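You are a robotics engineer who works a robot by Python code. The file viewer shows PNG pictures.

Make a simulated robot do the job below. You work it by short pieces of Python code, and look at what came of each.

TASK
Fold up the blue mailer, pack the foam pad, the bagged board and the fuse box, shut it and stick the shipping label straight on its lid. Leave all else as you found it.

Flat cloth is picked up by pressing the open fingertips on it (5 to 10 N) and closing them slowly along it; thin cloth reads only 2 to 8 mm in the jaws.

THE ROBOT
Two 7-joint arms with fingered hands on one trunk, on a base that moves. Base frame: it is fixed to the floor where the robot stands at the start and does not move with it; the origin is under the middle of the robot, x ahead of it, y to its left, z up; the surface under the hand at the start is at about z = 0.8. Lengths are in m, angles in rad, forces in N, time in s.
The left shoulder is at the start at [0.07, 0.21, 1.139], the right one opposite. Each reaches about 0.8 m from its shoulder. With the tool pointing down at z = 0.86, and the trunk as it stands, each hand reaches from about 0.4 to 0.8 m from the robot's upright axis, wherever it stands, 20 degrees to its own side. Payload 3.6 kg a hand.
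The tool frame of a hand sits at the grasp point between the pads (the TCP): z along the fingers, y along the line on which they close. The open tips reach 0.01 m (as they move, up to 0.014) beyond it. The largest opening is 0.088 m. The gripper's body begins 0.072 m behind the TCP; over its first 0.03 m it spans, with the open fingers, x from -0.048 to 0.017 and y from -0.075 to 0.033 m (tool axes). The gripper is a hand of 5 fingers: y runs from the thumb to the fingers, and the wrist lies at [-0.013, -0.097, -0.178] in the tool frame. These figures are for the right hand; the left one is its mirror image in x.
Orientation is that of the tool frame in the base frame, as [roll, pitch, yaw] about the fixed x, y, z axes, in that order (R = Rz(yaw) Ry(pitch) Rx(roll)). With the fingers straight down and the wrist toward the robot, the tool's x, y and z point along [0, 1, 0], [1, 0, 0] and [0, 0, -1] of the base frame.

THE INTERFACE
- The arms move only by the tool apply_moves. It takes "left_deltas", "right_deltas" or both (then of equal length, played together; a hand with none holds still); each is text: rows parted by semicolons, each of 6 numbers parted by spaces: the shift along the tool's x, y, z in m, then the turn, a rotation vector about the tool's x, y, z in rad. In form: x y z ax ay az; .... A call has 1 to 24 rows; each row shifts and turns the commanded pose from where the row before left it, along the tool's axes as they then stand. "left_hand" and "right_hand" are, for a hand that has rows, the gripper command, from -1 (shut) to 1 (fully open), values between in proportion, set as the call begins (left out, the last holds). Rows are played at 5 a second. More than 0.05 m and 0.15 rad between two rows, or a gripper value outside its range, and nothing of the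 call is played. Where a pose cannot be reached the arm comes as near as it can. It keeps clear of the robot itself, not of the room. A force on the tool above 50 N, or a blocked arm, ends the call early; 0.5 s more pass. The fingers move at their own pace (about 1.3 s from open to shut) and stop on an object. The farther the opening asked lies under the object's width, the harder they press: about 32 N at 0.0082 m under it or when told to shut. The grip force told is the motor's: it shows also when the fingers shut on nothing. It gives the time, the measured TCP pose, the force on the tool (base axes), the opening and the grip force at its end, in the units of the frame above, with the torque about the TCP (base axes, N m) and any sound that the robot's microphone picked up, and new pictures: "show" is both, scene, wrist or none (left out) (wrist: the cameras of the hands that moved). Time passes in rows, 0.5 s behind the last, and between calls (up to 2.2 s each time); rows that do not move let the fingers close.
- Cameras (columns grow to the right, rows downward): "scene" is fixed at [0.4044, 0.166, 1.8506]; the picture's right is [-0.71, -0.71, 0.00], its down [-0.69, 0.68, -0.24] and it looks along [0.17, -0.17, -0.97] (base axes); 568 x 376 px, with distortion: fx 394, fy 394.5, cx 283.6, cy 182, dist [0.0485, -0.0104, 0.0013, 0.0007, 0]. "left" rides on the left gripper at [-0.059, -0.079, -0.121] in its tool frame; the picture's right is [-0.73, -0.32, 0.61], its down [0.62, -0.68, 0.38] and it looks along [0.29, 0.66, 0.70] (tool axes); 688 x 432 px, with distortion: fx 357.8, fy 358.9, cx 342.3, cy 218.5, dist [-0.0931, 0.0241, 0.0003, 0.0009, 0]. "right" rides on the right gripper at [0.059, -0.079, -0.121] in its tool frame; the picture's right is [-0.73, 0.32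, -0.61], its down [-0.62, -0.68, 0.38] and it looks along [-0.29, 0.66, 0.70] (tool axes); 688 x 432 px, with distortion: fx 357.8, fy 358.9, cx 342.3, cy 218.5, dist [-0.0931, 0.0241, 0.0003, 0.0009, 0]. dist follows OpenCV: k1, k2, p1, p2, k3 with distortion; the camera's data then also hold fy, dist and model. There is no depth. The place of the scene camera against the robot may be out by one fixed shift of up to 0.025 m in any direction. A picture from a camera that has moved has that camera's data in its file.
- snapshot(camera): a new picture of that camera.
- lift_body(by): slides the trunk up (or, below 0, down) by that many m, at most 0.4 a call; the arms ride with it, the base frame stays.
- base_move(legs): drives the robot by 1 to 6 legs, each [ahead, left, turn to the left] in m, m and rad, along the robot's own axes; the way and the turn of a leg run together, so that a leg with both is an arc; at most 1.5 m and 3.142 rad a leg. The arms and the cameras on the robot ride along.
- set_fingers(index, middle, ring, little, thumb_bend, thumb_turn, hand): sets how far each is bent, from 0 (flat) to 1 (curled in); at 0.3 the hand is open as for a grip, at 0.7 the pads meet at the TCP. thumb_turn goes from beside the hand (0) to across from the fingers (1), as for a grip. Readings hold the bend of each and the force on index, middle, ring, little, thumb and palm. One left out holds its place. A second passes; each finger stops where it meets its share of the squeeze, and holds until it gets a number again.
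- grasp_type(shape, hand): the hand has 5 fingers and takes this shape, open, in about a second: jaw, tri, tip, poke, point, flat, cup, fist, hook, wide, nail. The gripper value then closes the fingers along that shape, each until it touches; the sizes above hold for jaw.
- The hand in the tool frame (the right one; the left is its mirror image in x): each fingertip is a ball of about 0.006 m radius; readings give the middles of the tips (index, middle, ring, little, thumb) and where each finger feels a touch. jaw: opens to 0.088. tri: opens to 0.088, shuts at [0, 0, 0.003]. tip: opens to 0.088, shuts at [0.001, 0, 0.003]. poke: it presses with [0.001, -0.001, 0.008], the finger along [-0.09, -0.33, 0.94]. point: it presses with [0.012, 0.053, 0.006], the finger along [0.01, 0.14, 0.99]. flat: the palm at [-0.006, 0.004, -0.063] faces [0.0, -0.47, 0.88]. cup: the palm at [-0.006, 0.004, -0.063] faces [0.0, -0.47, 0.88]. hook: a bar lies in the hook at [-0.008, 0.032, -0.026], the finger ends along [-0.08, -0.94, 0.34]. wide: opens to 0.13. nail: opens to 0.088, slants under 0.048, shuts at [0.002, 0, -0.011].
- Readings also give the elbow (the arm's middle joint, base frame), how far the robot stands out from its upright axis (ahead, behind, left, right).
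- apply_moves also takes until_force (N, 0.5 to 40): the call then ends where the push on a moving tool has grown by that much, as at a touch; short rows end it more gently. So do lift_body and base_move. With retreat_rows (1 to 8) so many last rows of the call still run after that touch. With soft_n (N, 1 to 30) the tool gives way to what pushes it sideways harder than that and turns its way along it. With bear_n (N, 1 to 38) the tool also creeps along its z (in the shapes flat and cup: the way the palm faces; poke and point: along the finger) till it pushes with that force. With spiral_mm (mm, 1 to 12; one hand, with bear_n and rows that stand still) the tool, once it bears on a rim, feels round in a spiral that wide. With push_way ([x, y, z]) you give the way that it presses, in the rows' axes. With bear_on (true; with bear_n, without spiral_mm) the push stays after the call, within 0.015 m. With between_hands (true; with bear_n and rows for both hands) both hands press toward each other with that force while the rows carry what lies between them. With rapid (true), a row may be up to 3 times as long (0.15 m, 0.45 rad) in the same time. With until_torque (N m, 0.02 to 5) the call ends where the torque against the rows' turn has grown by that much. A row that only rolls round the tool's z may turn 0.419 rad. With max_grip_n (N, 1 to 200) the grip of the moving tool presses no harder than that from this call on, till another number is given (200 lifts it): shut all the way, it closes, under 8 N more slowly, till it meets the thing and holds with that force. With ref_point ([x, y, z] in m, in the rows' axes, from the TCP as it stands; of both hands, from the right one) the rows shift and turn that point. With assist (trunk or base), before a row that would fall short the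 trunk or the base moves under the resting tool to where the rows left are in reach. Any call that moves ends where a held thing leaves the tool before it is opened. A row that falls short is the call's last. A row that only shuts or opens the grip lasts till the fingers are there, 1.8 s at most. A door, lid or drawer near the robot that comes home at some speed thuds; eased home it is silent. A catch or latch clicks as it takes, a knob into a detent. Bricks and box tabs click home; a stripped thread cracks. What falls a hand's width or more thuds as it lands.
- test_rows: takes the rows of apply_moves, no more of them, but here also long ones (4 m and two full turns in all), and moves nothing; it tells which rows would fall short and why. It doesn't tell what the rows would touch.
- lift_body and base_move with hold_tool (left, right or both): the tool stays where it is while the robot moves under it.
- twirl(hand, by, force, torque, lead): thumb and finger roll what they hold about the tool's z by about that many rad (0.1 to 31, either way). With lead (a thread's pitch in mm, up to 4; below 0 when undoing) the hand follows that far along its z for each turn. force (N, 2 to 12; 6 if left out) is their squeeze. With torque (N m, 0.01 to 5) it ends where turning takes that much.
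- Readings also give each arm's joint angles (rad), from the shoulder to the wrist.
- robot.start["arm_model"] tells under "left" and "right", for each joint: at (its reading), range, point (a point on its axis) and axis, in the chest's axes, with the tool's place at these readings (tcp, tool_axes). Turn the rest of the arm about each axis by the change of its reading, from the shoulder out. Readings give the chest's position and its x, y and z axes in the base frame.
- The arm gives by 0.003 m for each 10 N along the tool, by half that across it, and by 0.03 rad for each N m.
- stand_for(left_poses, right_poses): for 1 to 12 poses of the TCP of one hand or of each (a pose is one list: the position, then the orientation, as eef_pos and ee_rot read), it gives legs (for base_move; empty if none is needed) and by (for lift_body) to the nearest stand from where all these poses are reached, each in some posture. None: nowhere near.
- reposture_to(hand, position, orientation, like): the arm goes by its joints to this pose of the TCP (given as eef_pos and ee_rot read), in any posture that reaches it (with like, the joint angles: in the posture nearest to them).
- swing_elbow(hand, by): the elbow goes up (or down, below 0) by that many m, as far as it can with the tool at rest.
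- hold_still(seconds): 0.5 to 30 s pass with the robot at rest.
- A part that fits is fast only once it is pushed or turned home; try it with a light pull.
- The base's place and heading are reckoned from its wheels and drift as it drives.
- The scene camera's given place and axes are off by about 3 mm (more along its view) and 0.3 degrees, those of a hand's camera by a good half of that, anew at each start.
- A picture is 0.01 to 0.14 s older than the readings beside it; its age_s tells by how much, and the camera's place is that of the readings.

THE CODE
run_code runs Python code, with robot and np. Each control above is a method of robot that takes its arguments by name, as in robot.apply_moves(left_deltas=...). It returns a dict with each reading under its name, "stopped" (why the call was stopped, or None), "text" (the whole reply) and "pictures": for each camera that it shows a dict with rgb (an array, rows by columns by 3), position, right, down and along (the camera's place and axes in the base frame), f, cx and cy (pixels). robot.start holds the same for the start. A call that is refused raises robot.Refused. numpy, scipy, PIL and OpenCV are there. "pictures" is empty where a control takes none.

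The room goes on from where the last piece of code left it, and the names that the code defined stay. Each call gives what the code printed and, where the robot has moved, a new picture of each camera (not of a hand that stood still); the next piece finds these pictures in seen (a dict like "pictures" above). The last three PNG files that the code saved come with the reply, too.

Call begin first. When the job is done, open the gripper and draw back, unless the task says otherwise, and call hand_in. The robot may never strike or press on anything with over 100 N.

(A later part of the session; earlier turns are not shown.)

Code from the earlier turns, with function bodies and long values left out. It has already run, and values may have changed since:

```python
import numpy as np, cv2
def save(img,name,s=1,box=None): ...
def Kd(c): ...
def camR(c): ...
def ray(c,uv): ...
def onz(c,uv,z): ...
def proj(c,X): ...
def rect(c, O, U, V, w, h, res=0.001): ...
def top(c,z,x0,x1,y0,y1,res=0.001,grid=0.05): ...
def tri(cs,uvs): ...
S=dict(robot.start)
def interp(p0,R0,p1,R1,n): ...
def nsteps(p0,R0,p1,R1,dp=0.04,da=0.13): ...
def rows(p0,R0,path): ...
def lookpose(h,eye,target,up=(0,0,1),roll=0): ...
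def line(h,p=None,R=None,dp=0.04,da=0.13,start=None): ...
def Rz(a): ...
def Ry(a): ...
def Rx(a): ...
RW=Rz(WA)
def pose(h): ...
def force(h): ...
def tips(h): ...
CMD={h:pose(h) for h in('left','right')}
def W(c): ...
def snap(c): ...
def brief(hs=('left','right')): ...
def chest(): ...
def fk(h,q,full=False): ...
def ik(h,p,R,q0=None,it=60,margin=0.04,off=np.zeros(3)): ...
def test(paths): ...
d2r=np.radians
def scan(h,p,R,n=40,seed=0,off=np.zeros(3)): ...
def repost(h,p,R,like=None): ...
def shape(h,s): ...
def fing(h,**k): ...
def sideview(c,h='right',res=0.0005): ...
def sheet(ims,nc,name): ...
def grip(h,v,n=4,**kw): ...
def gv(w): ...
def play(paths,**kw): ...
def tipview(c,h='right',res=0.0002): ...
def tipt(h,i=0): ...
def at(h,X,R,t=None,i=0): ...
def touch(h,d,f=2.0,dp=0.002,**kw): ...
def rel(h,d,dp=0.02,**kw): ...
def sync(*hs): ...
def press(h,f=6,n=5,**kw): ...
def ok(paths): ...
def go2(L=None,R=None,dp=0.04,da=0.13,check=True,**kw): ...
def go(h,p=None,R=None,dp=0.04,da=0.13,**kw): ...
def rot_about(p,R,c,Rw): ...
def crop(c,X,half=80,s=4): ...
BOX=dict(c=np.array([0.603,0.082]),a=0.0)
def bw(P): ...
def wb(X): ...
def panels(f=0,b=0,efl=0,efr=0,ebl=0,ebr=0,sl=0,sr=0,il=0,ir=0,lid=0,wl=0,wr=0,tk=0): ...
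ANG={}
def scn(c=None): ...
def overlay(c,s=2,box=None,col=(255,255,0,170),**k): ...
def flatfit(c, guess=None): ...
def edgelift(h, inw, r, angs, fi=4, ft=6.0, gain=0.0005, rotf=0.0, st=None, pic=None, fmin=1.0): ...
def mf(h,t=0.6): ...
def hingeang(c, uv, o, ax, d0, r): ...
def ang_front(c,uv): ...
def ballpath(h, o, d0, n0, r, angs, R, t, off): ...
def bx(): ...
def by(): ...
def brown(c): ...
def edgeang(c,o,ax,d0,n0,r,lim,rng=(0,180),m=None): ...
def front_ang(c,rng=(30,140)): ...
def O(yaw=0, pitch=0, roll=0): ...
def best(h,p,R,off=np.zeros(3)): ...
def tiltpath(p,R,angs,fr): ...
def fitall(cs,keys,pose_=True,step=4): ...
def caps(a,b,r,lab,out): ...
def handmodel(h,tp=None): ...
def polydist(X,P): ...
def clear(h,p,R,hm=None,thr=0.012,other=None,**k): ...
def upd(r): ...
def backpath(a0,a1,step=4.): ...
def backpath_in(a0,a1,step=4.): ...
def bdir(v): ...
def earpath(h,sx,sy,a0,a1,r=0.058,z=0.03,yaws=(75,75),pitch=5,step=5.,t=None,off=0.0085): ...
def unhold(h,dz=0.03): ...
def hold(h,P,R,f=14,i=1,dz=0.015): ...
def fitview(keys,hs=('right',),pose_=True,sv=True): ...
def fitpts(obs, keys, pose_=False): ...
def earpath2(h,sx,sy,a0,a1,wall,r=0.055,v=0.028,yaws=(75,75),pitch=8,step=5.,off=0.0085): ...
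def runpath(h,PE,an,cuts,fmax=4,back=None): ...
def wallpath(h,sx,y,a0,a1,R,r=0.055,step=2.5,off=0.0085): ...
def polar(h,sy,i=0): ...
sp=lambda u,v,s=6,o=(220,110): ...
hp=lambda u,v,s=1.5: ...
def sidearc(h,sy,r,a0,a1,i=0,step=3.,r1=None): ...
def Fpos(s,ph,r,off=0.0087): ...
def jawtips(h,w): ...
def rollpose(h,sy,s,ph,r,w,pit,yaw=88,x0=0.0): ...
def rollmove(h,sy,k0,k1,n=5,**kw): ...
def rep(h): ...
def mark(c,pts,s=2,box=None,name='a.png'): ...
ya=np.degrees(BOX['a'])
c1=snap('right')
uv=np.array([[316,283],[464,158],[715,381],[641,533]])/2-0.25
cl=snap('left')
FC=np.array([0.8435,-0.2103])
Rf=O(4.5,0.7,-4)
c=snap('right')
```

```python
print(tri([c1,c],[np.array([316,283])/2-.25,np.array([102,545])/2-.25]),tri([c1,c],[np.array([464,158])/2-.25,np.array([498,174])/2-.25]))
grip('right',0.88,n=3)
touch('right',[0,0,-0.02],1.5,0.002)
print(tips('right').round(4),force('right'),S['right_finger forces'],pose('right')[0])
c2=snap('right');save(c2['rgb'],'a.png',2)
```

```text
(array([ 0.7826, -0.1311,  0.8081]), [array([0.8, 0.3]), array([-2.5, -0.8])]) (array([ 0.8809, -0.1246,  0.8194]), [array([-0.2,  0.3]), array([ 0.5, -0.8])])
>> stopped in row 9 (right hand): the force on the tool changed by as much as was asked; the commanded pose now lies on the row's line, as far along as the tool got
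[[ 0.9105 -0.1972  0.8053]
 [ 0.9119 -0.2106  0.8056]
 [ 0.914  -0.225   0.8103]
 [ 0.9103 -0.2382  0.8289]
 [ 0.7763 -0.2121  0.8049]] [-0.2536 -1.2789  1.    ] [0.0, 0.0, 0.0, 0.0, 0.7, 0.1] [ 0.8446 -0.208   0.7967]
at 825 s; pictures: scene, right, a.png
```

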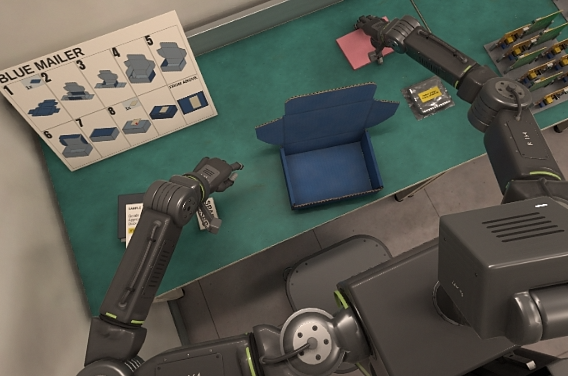

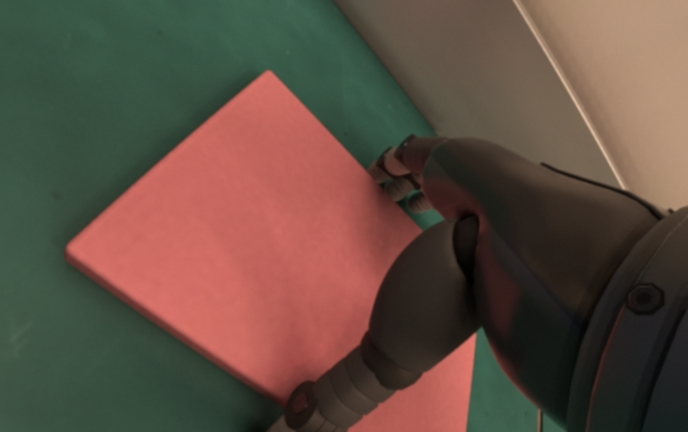

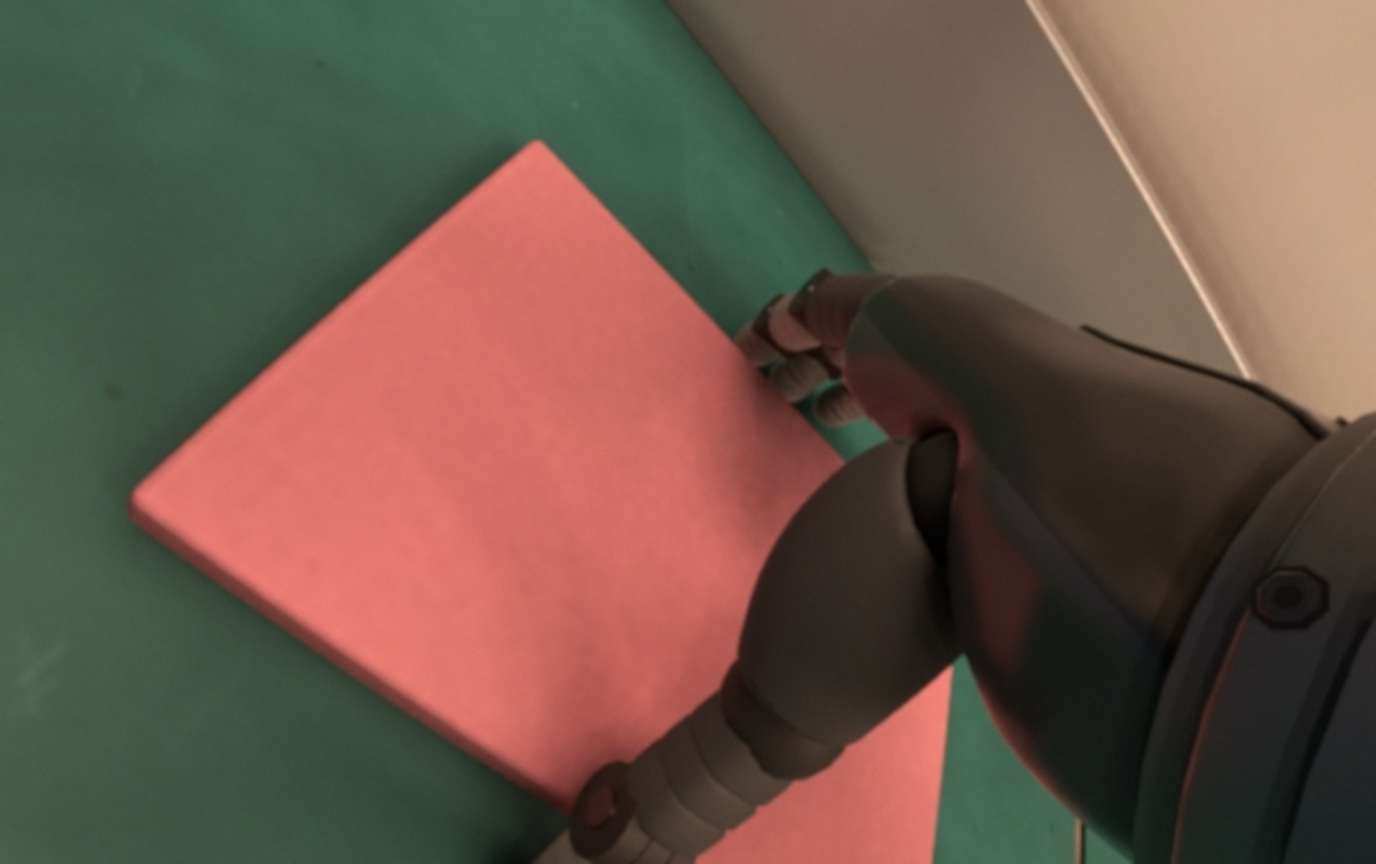

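```python
p,R=CMD['right']
play({'right':[(p+[0,0,0.002],R)]*3},right_hand=0.79,max_grip_n=4);print(tips('right')[:,2].round(4),force('right').round(1),S['right_finger forces'],S['right_grip_width'])
play({'right':[(p+[0,0,0.003],R)]*5},right_hand=0.55,max_grip_n=4);print(tips('right').round(4),force('right').round(1),S['right_finger forces'],S['right_grip_width'],S['right_touch'])
c2=snap('right');save(c2['rgb'],'a.png',2)
```

```text
[0.804  0.8056 0.8065 0.8238 0.8046] [-0.1  0.4  1.8] [0.8, 0.0, 0.2, 0.0, 2.7, 0.0] 0.1164
[[ 0.9035 -0.1974  0.8077]
 [ 0.9056 -0.2117  0.8064]
 [ 0.9063 -0.226   0.8097]
 [ 0.9007 -0.2392  0.8246]
 [ 0.7824 -0.2118  0.806 ]] [0.2 0.4 1.7] [2.9, 1.0, 0.0, 0.0, 4.5, 0.0] 0.1107 [[0.0045, 0.0556, -0.0091], [-0.0061, 0.0647, 0.0024], None, None, [-0.0007, -0.0561, -0.0071]]
at 827 s; pictures: scene, right, a.png
```

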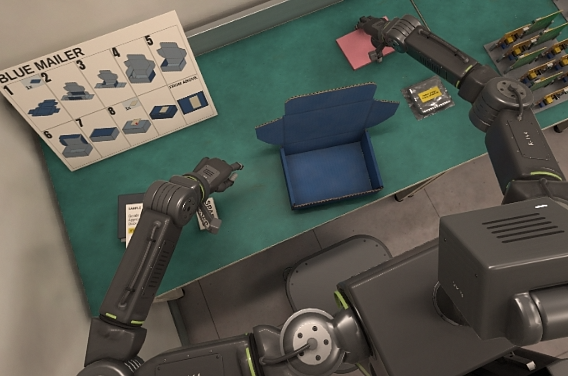

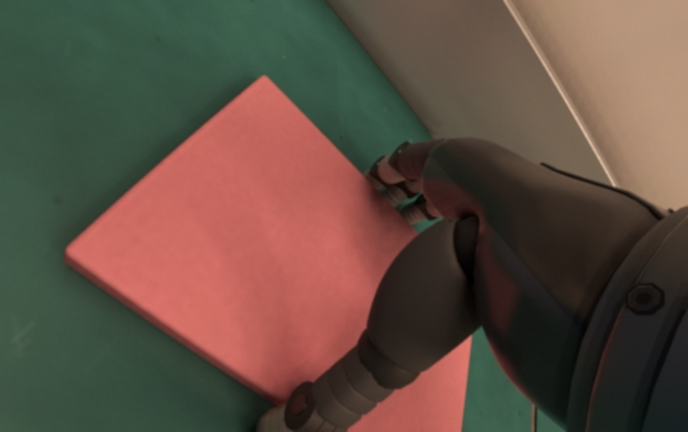

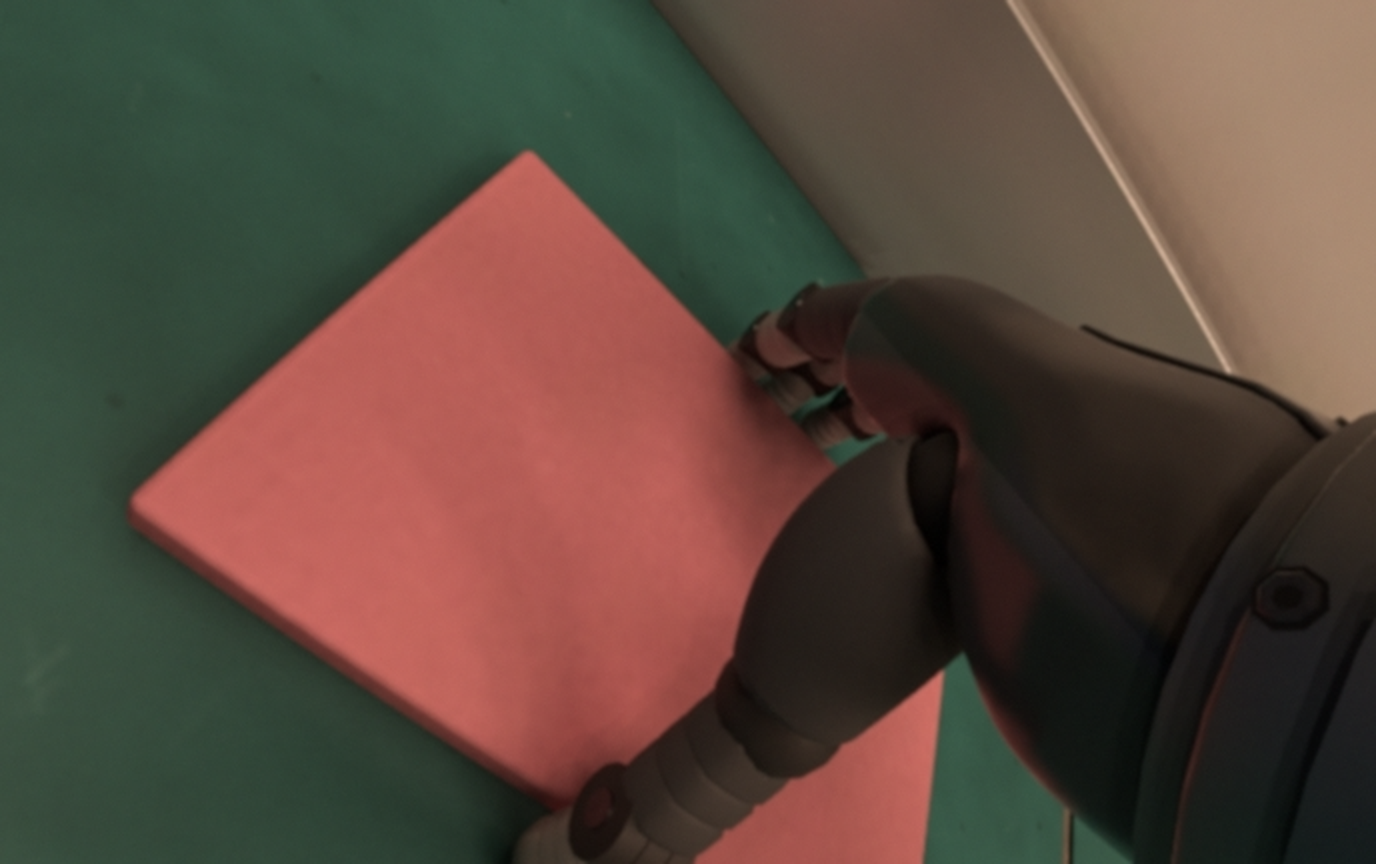

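```python
p,R=CMD['right']
play({'right':[(p+[0,0,z],R) for z in(0.001,0.002,0.003,0.003,0.005,0.008,0.012,0.016,0.02)]})
print(tips('right').round(4),force('right').round(1),S['right_finger forces'],S['right_grip_width'],S['right_touch'])
```

```text
[[ 0.9057 -0.1971  0.8268]
 [ 0.9063 -0.2109  0.8253]
 [ 0.9072 -0.2258  0.8294]
 [ 0.9016 -0.239   0.8443]
 [ 0.7841 -0.2118  0.8256]] [ 0.5 -0.5  0.2] [3.3, 1.0, 1.0, 0.0, 5.5, 0.1] 0.1097 [[0.0065, 0.0565, -0.0092], [-0.0086, 0.0566, -0.003], [-0.0228, 0.056, -0.0068], None, [-0.0013, -0.0544, -0.0104]]
at 830 s; pictures: scene, right
```

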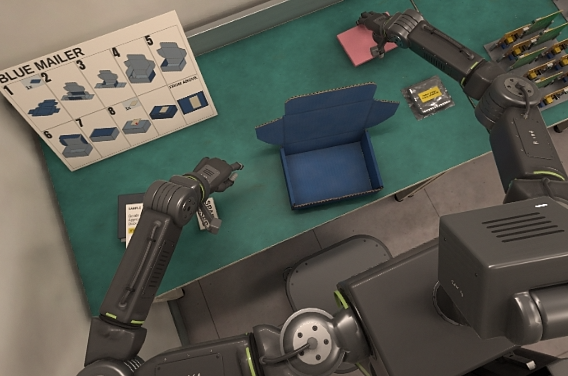

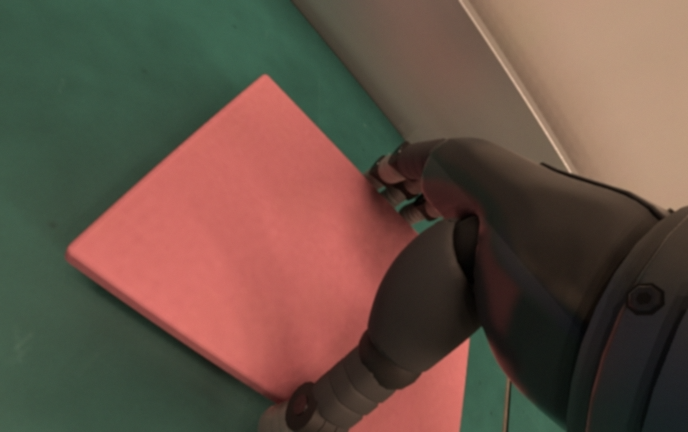

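```python
p,R=CMD['right']
FT=(R.T@(np.array([0.8448,-0.2103,0.805+0.02])-p))  # foam centre in the tool
print(FT)
go('right',p+[0,0,0.05],R,dp=0.012)
go('right',[0.62,-0.25,0.87],O(-4,0.7,-4),dp=0.02)
print(S['right_finger forces'],S['right_grip_width'])
Rp=O(ya,0.7,-4)
for off in([-0.1,0,0],[-0.13,0,0],[-0.1,0.08,0],[-0.13,0.08,0]):
    print(off,[best('right',bw([0,0,z]),Rp,np.array(off)) for z in(0,0.10)])
```

```text
[-0.0027  0.0001 -0.0051]
[3.1, 1.1, 1.4, 0.0, 5.5, 0.0] 0.1096
[-0.1, 0, 0] ['m 0.08 [ 1.49  0.15 -2.16  1.72  0.75 -1.33  2.11]', 'm 0.10 [ 1.8   0.15 -2.16  1.89  1.01 -1.32  2.11]']
[-0.13, 0, 0] ['m 0.09 [ 1.41  0.18 -2.05  1.61  0.71 -1.33  1.96]', 'm 0.07 [ 1.71  0.2  -2.07  1.78  0.96 -1.35  1.97]']
[-0.1, 0.08, 0] ['m 0.08 [ 1.43  0.44 -2.11  1.88  0.59 -1.34  2.01]', 'm 0.08 [ 1.77  0.45 -2.16  2.06  0.86 -1.34  2.02]']
[-0.13, 0.08, 0] ['m 0.11 [ 1.38  0.45 -2.01  1.77  0.59 -1.31  1.88]', 'm 0.09 [ 1.71  0.46 -2.09  1.95  0.85 -1.32  1.9 ]']
at 834 s; pictures: scene, right
```

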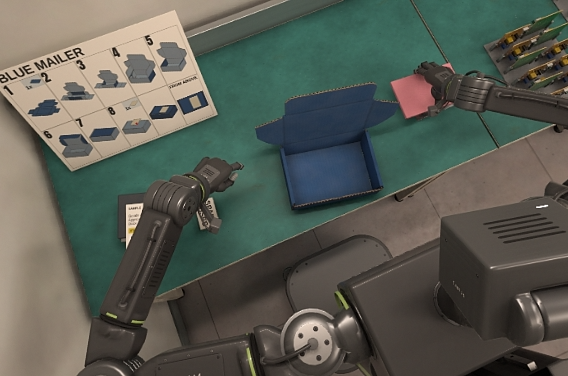

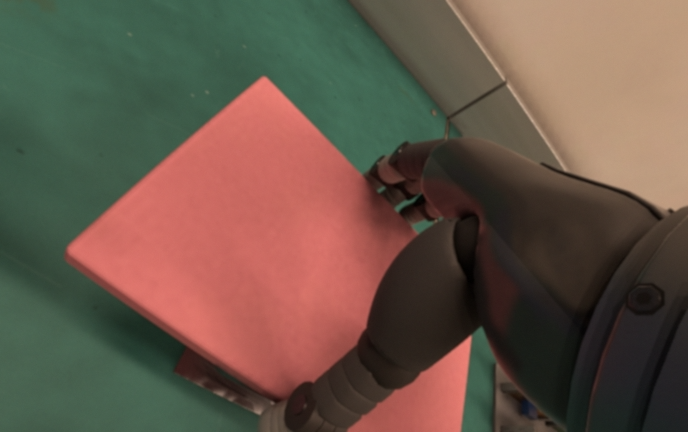

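```python
def basew():
    x,y,a=S['robot x, y, heading'];return (RW.T@np.array([x,y,0]))[:2],a+0.371
def bestat(h,p,R,bxy,bth):
    c,a=basew();M=Rz(a-bth)
    return best(h,np.r_[c,0]+M@(np.array(p)-np.r_[bxy,0]),M@R)
print(basew())
for b,th in[((0.0,0.08),0),((-0.04,0.08),0),((-0.04,0.16),0),((0.0,0.16),-12),((-0.04,0.16),-12),((-0.04,0.2),-12),((0,0.08),15)]:
    print(b,th,[bestat('right',bw([0,0,z]),Rp,b,d2r(th)) for z in(0,0.10)])
```

```text
(array([0.1513, 0.0804]), 0.0020000000000000018)
(0.0, 0.08) 0 ['m 0.10 [ 1.36  0.19 -1.97  1.52  0.68 -1.32  1.85]', 'm 0.09 [ 1.68  0.2  -2.04  1.7   0.96 -1.33  1.89]']
(-0.04, 0.08) 0 ['m 0.19 [ 1.35  0.15 -1.95  1.34  0.73 -1.22  1.74]', 'm 0.08 [ 1.57  0.21 -1.9   1.52  0.9  -1.34  1.7 ]']
(-0.04, 0.16) 0 ['m 0.26 [ 1.4   0.37 -2.01  1.51  0.69 -1.15  1.75]', 'm 0.14 [ 1.6   0.44 -1.95  1.69  0.86 -1.27  1.67]']
(0.0, 0.16) -12 ['m 0.23 [ 1.36  0.15 -1.98  1.47  0.67 -1.18  1.7 ]', 'm 0.12 [ 1.57  0.21 -1.9   1.65  0.85 -1.29  1.64]']
(-0.04, 0.16) -12 ['m 0.33 [ 1.36  0.07 -1.98  1.27  0.74 -1.08  1.59]', 'm 0.21 [ 1.57  0.14 -1.91  1.46  0.9  -1.2   1.54]']
(-0.04, 0.2) -12 ['m 0.38 [ 1.39  0.17 -2.01  1.33  0.73 -1.03  1.59]', 'm 0.26 [ 1.59  0.24 -1.94  1.52  0.9  -1.15  1.52]']
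(0, 0.08) 15 ['m 0.09 [ 1.48  0.48 -2.15  1.78  0.71 -1.33  2.1 ]', 'm 0.09 [ 1.83  0.49 -2.24  1.95  0.96 -1.32  2.1 ]']
at 834 s; pictures: none, as the robot has not moved
```

```python
go('right',[0.55,-0.22,0.88],O(-6,0.7,-4),dp=0.02)
r=upd(robot.base_move(legs=[[-0.175,0.055,d2r(-7)]],hold_tool='right'));sync('left','right')
print(r['stopped'],basew(),pose('left')[0],pose('right')[0],S['right_finger forces'],RW.T@np.array(S['left_elbow']))
cl=snap('left');cr=snap('right');cs=scn()
```

```text
None (array([-0.019 ,  0.1484]), -0.12) [0.4185 0.3458 0.9996] [ 0.5481 -0.2195  0.8796] [2.9, 0.9, 1.4, 0.0, 5.2, 0.0] [0.172  0.6415 1.1814]
at 840 s; pictures: scene, right, left
```

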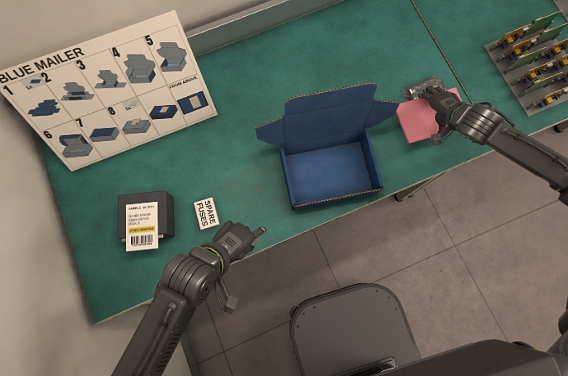

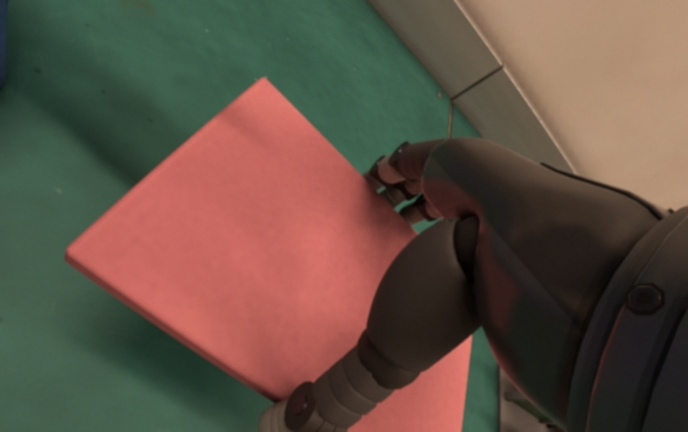

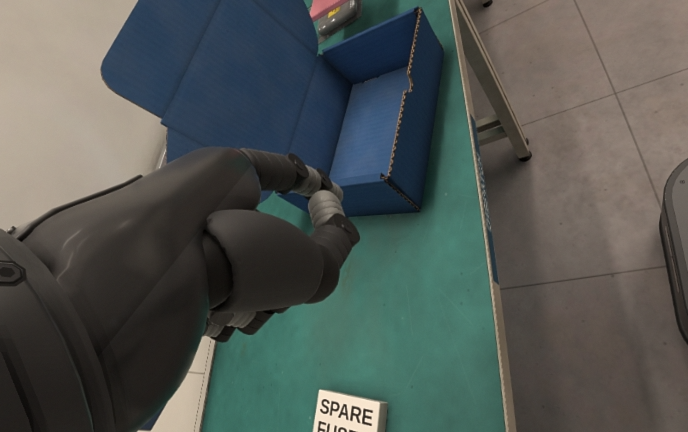

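```python
go('left',[0.52,0.28,1.0],O(-80,-5),dp=0.03)
cl=snap('left')
BOX0=(BOX['c'].copy(),BOX['a'])
print(fitall([cl],[],True))
overlay(cl,3,(180,0,600,260)).save('a.png')
```

```text
(array([0.531 , 0.0729]), np.float64(-12.32), {})
at 841 s; pictures: scene, left, a.png
```

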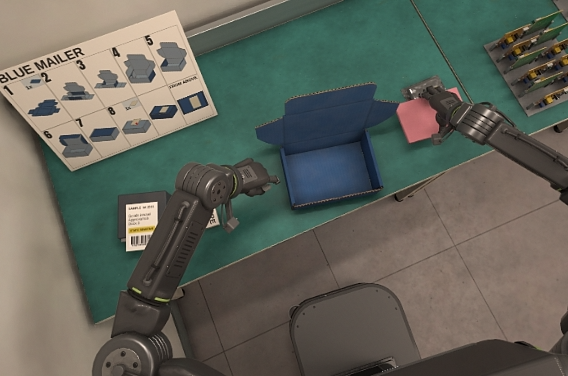

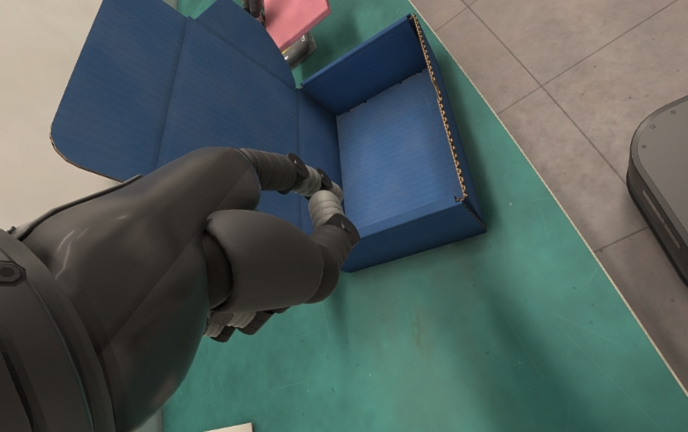

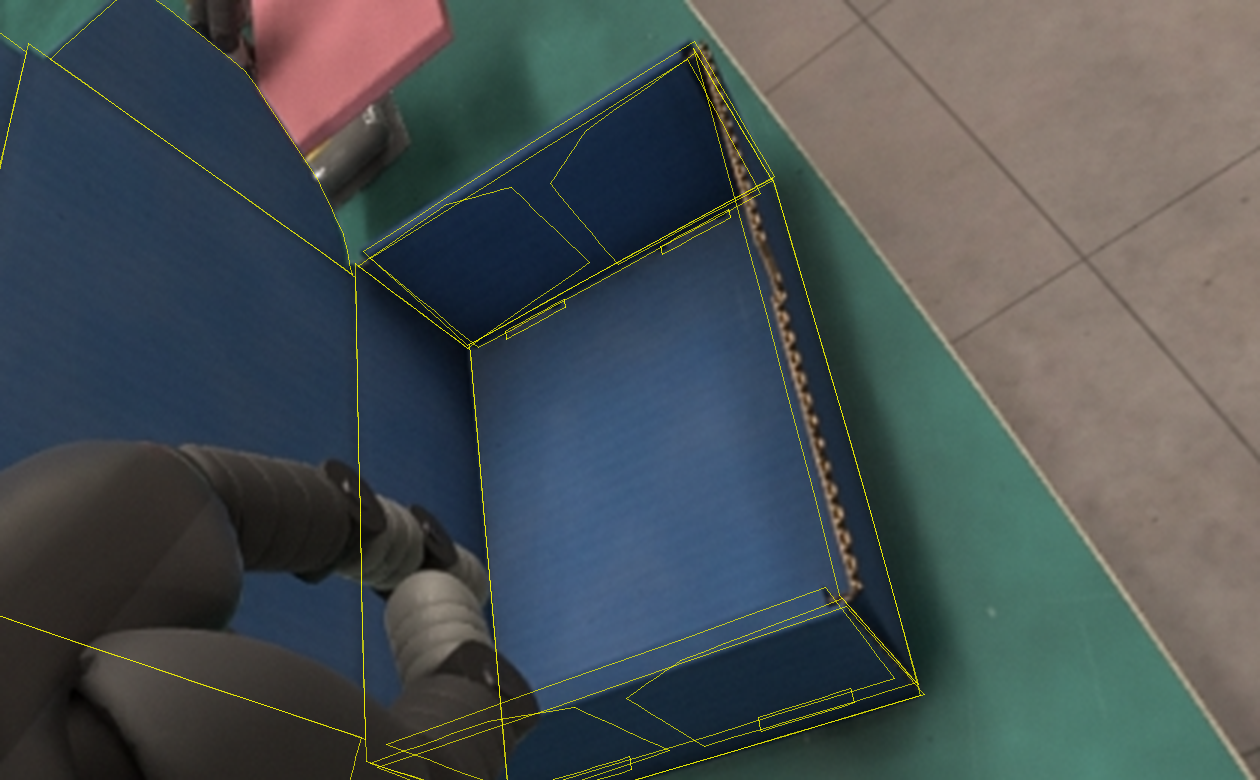

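```python
ANG['f']=88;ya=np.degrees(BOX['a']);Rp=O(ya,0.7,-4)
def fp(P): return bw(P)-Rp@FT
print(wb(pose('right')[0]))
for P in([-0.025,-0.28,0.10],[-0.02,-0.15,0.10],[-0.005,0,0.10],[0,0,0.05],[0,0,0.006]): print(P,clear('right',fp(P),Rp))
go('right',fp([-0.02,-0.28,0.10]),Rp,dp=0.02)
go('right',fp([-0.015,-0.05,0.10]),Rp,dp=0.02)
go('right',fp([0,0,0.095]),Rp,dp=0.015)
print(S['right_finger forces'],S['right_joint angles'])
cl=snap('left');cr=snap('right');overlay(cl,3,(180,0,600,260)).save('a.png');overlay(cr,2).save('b.png')
```

```text
[ 0.0789 -0.2826  0.0766]
[-0.025, -0.28, 0.1] 
[-0.02, -0.15, 0.1] 
[-0.005, 0, 0.1] 
[0, 0, 0.05] back/middle1 9, front/thumb2 10, lid/middle1 12
[0, 0, 0.006] base/thumb2 -4, table/thumb2 -0, back/middle1 5, front/thumb2 9
[2.7, 1.0, 1.4, 0.1, 5.1, 0.1] [1.611, 0.222, -1.993, 1.613, 0.89, -1.241, 1.714]
at 848 s; pictures: scene, right, a.png, b.png
```

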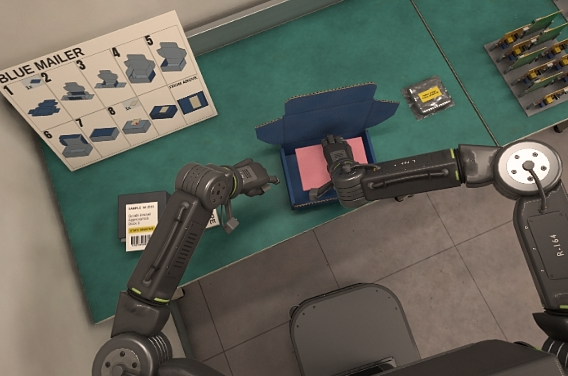

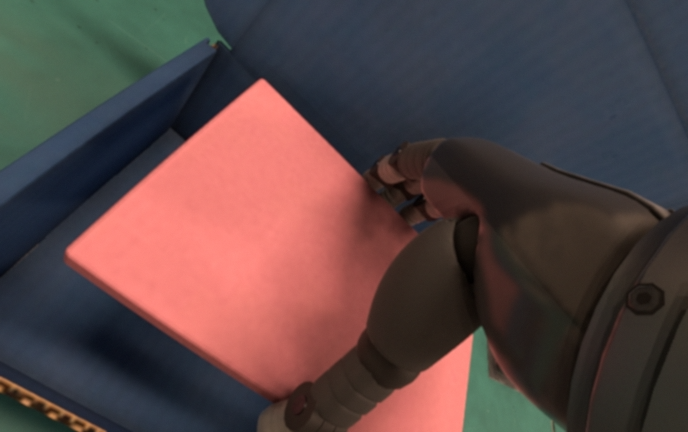

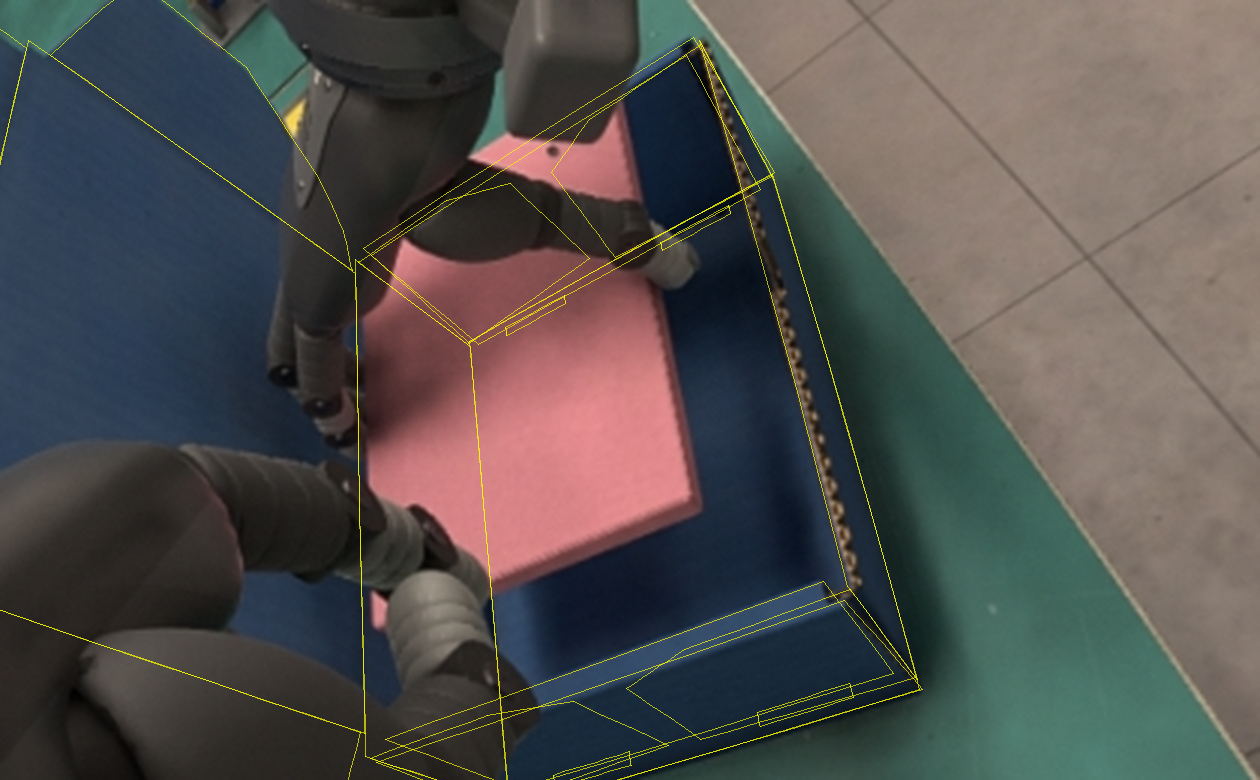

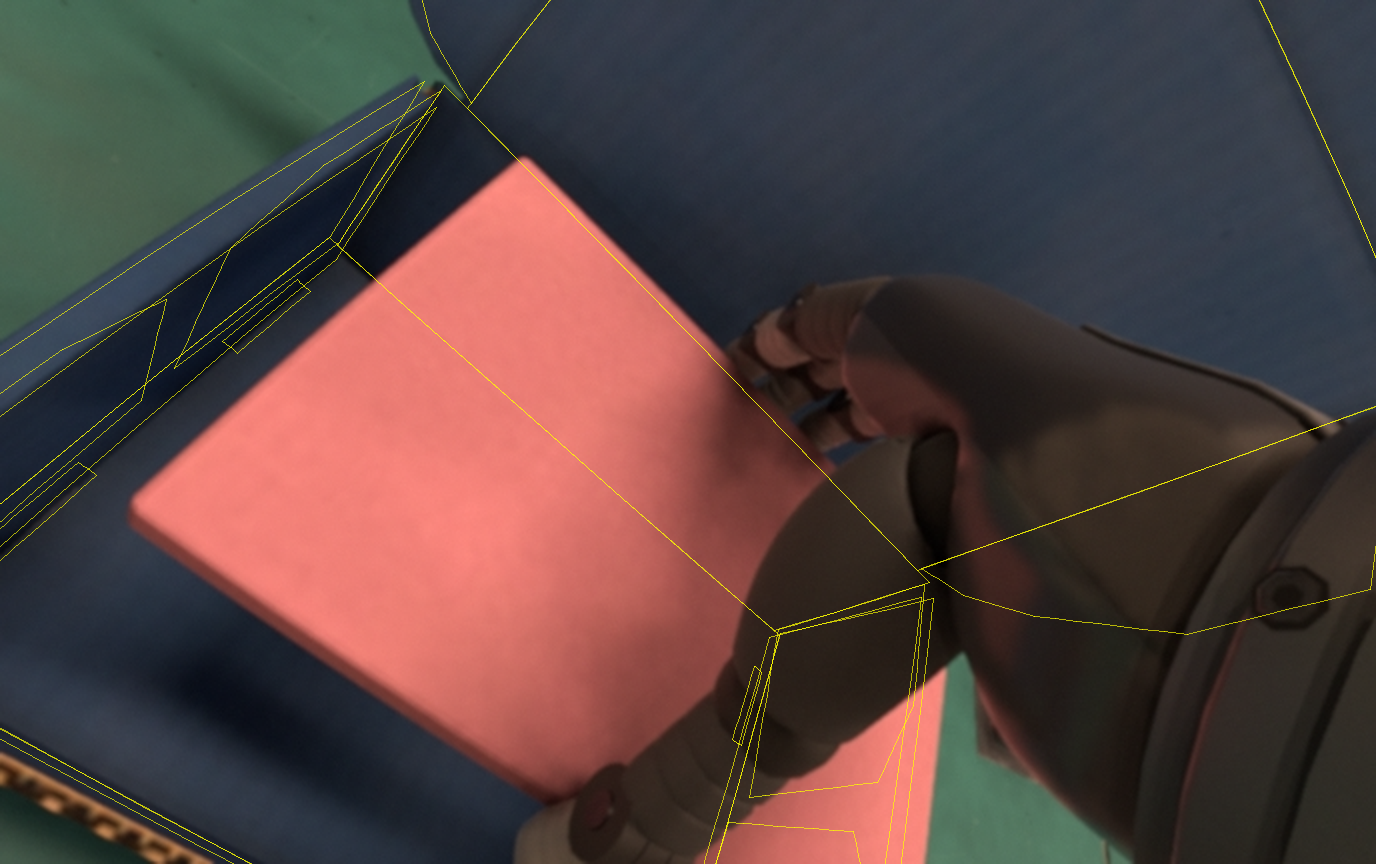

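```python
go('right',fp([-0.001,0.002,0.02]),Rp,dp=0.012)
print(force('right').round(1),S['right_finger forces'])
touch('right',[0,0,-0.022],1.5,0.002)
print(wb(pose('right')[0]+pose('right')[1]@FT),force('right').round(1),S['right_finger forces'])
p,R=CMD['right']
play({'right':[(p+[0,0,0.001],R)]*4},right_hand=0.82)
print(force('right').round(1),S['right_finger forces'],S['right_grip_width'],wb(tips('right')).round(4))
play({'right':line('right',p+[0,0,0.03],R,0.008)})
play({'right':line('right',p+[0,0,0.115]+bdir([-0.01,0,0]),R,0.02)},right_hand=0.6)
```

```text
[ 0.8 -0.   0.2] [2.7, 1.0, 1.3, 0.0, 4.8, 0.0]
>> stopped in row 9 (right hand): the force on the tool changed by as much as was asked; the commanded pose now lies on the row's line, as far along as the tool got
[-0.0024  0.0008  0.007 ] [0.2 0.2 0.1] [2.9, 1.2, 1.7, 0.0, 5.9, 0.0]
[-0.5 -1.  -0.5] [0.0, 0.0, 0.0, 0.1, 0.0, 0.0] 0.1209 [[ 0.0611  0.0094  0.0108]
 [ 0.0623 -0.0049  0.0092]
 [ 0.0621 -0.0187  0.0134]
 [ 0.0575 -0.0313  0.0315]
 [-0.0683  0.0036  0.0092]]
at 856 s; pictures: scene, right
```

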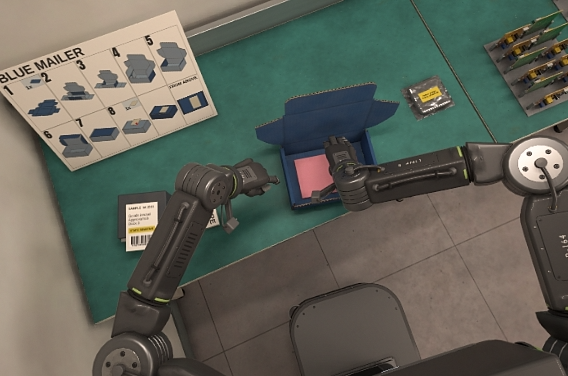

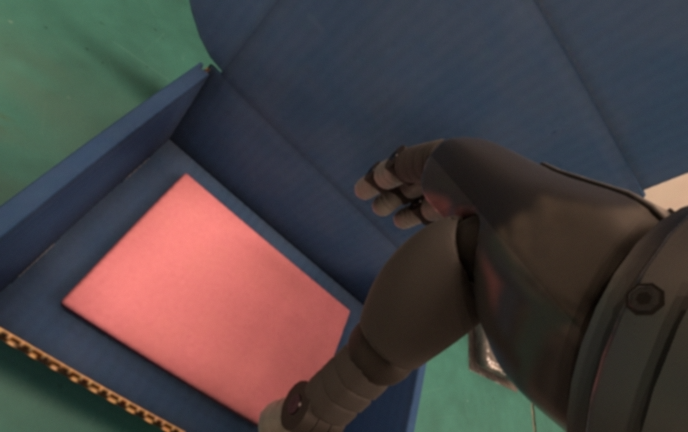

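```python
go('right',bw([-0.03,-0.2,0.125]),O(-5),dp=0.03)
go('right',[0.50,-0.31,0.90],O(0),dp=0.03)
c1=snap('right');save(c1['rgb'],'a.png',2)
go('right',[0.585,-0.325,0.90],O(0,-10),dp=0.03)
c2=snap('right');save(c2['rgb'],'b.png',2)
sheet([top(c1,0.801,0.55,0.70,-0.36,-0.20,0.0003,0.02),top(c2,0.801,0.55,0.70,-0.36,-0.20,0.0003,0.02),top(c1,0.82,0.55,0.70,-0.36,-0.20,0.0003,0.02),top(c2,0.82,0.55,0.70,-0.36,-0.20,0.0003,0.02)],2,'c.png')
```

```text
ERR right [-0.0007 -0.0041  0.001 ] 0.00605472288963286
at 863 s; pictures: scene, right, a.png, b.png, c.png
```

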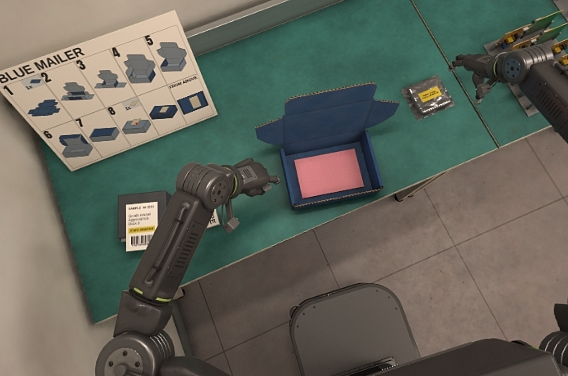

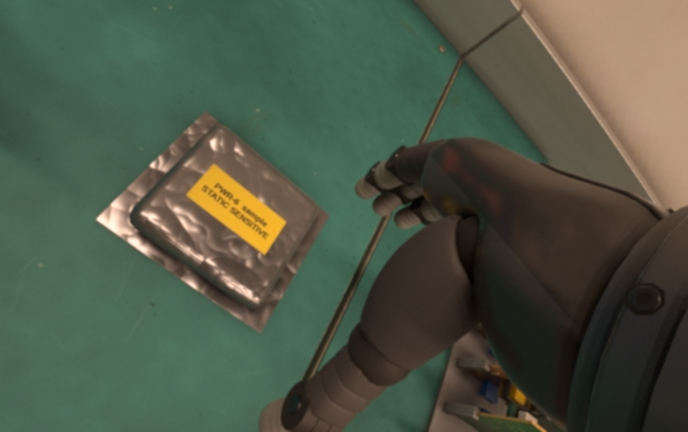

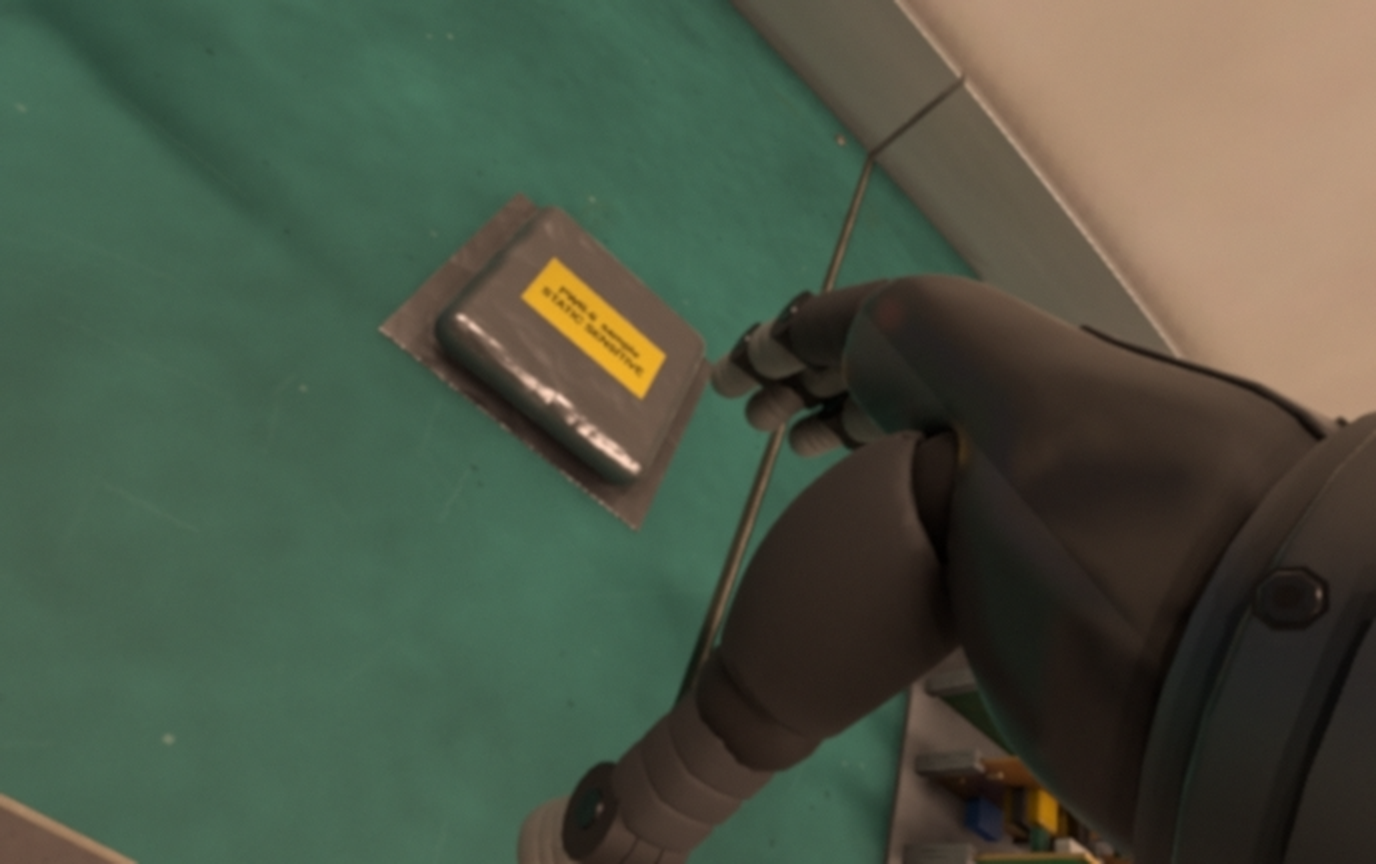

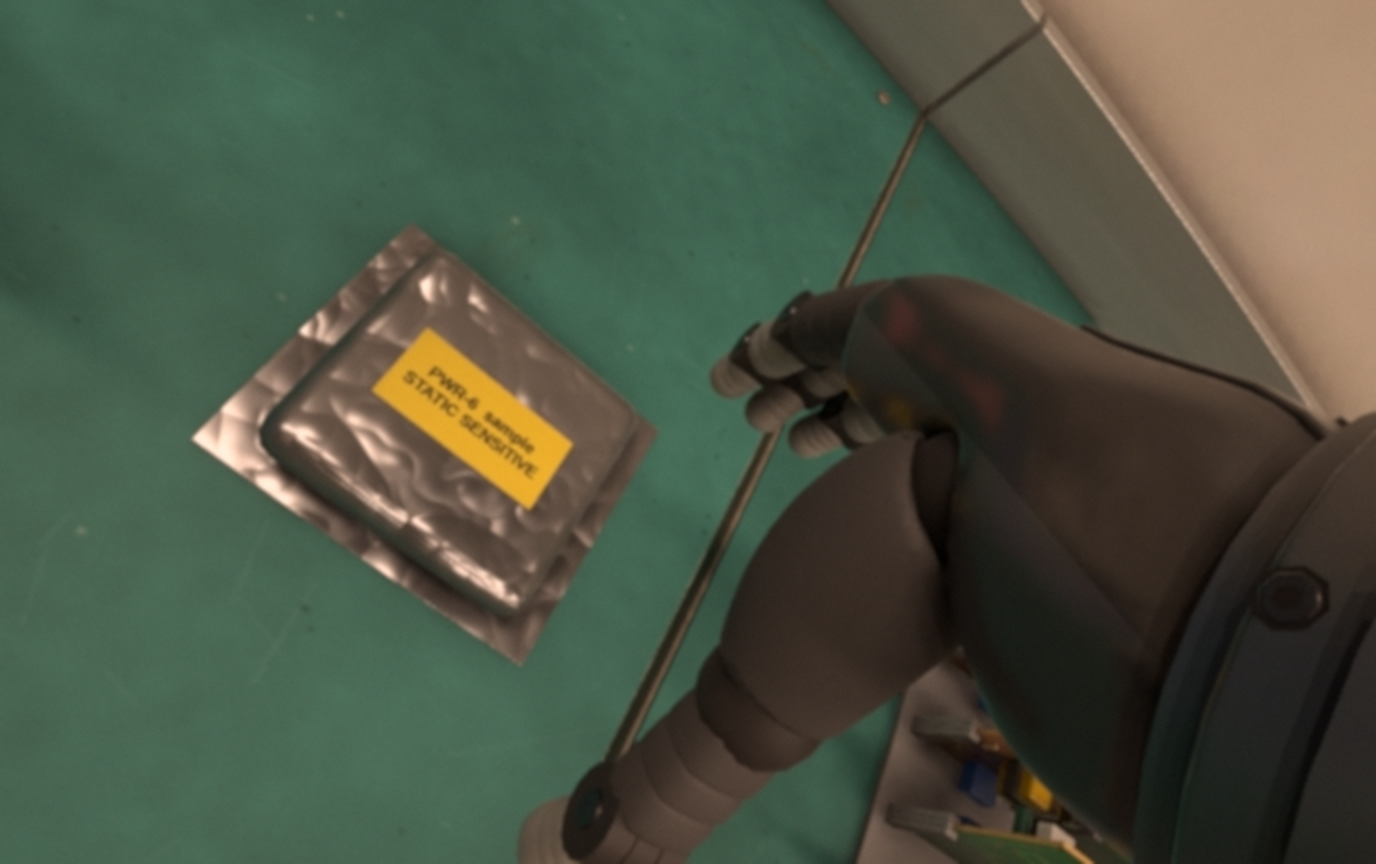

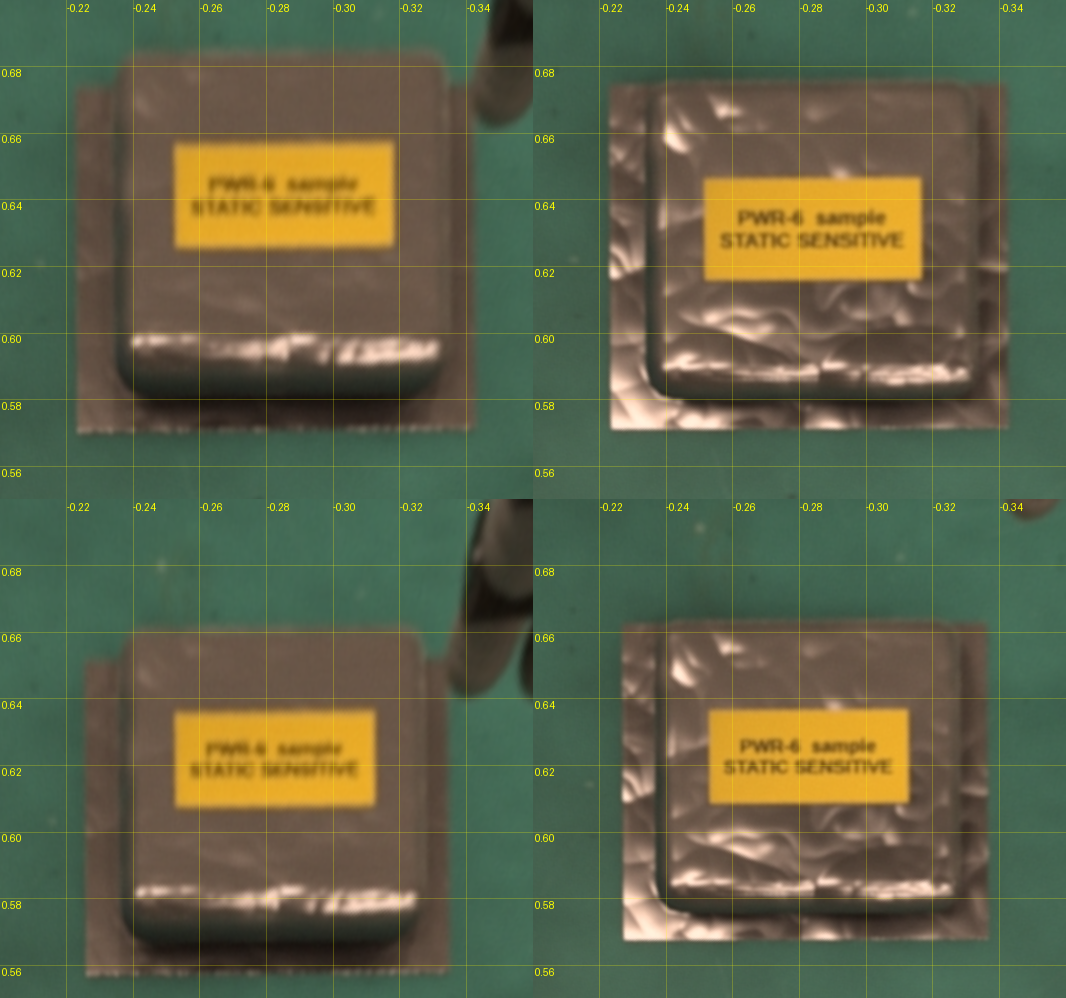

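```python
BG=np.array([0.623,-0.283]);Rb=O(0,0.5,-3)
grip('right',0.7,n=2)
go('right',[BG[0],BG[1]+0.003,0.85],Rb,dp=0.03)
go('right',[BG[0],BG[1]+0.003,0.8095],Rb,dp=0.01)
print(tips('right').round(4),force('right').round(1),S['right_finger forces'])
grip('right',0.15,n=7,max_grip_n=6)
print(tips('right').round(4),force('right').round(1),S['right_finger forces'],S['right_grip_width'],S['right_touch'])
c1=snap('right');save(c1['rgb'],'a.png',1)
p,R=CMD['right'];BT=R.T@(np.r_[BG,0.801]-pose('right')[0])
play({'right':[(p+[0,0,z],R) for z in(0.002,0.005,0.009,0.014,0.02,0.02)]})
print(force('right').round(1),S['right_finger forces'],S['right_grip_width'])
```

```text
[[ 0.6851 -0.2759  0.8152]
 [ 0.6862 -0.2896  0.8143]
 [ 0.6864 -0.3044  0.8193]
 [ 0.6811 -0.3155  0.8357]
 [ 0.5643 -0.2799  0.8147]] [0.4 0.5 0.5] [0.0, 0.1, 0.0, 0.0, 0.2, 0.0]
[[ 0.6747 -0.2759  0.8085]
 [ 0.6733 -0.2896  0.8086]
 [ 0.6712 -0.3035  0.8127]
 [ 0.6687 -0.3166  0.826 ]
 [ 0.5721 -0.2806  0.8109]] [0.5 0.1 2.4] [6.1, 0.1, 0.9, 0.0, 6.4, 0.1] 0.0924 [[0.0054, 0.0425, -0.0088], None, [-0.0228, 0.0416, 0.0011], None, [0.0014, -0.0482, -0.0095]]
[-0.6  0.3  0. ] [3.8, 0.0, 1.3, 0.1, 5.5, 0.0] 0.0901
at 869 s; pictures: scene, right, a.png
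```

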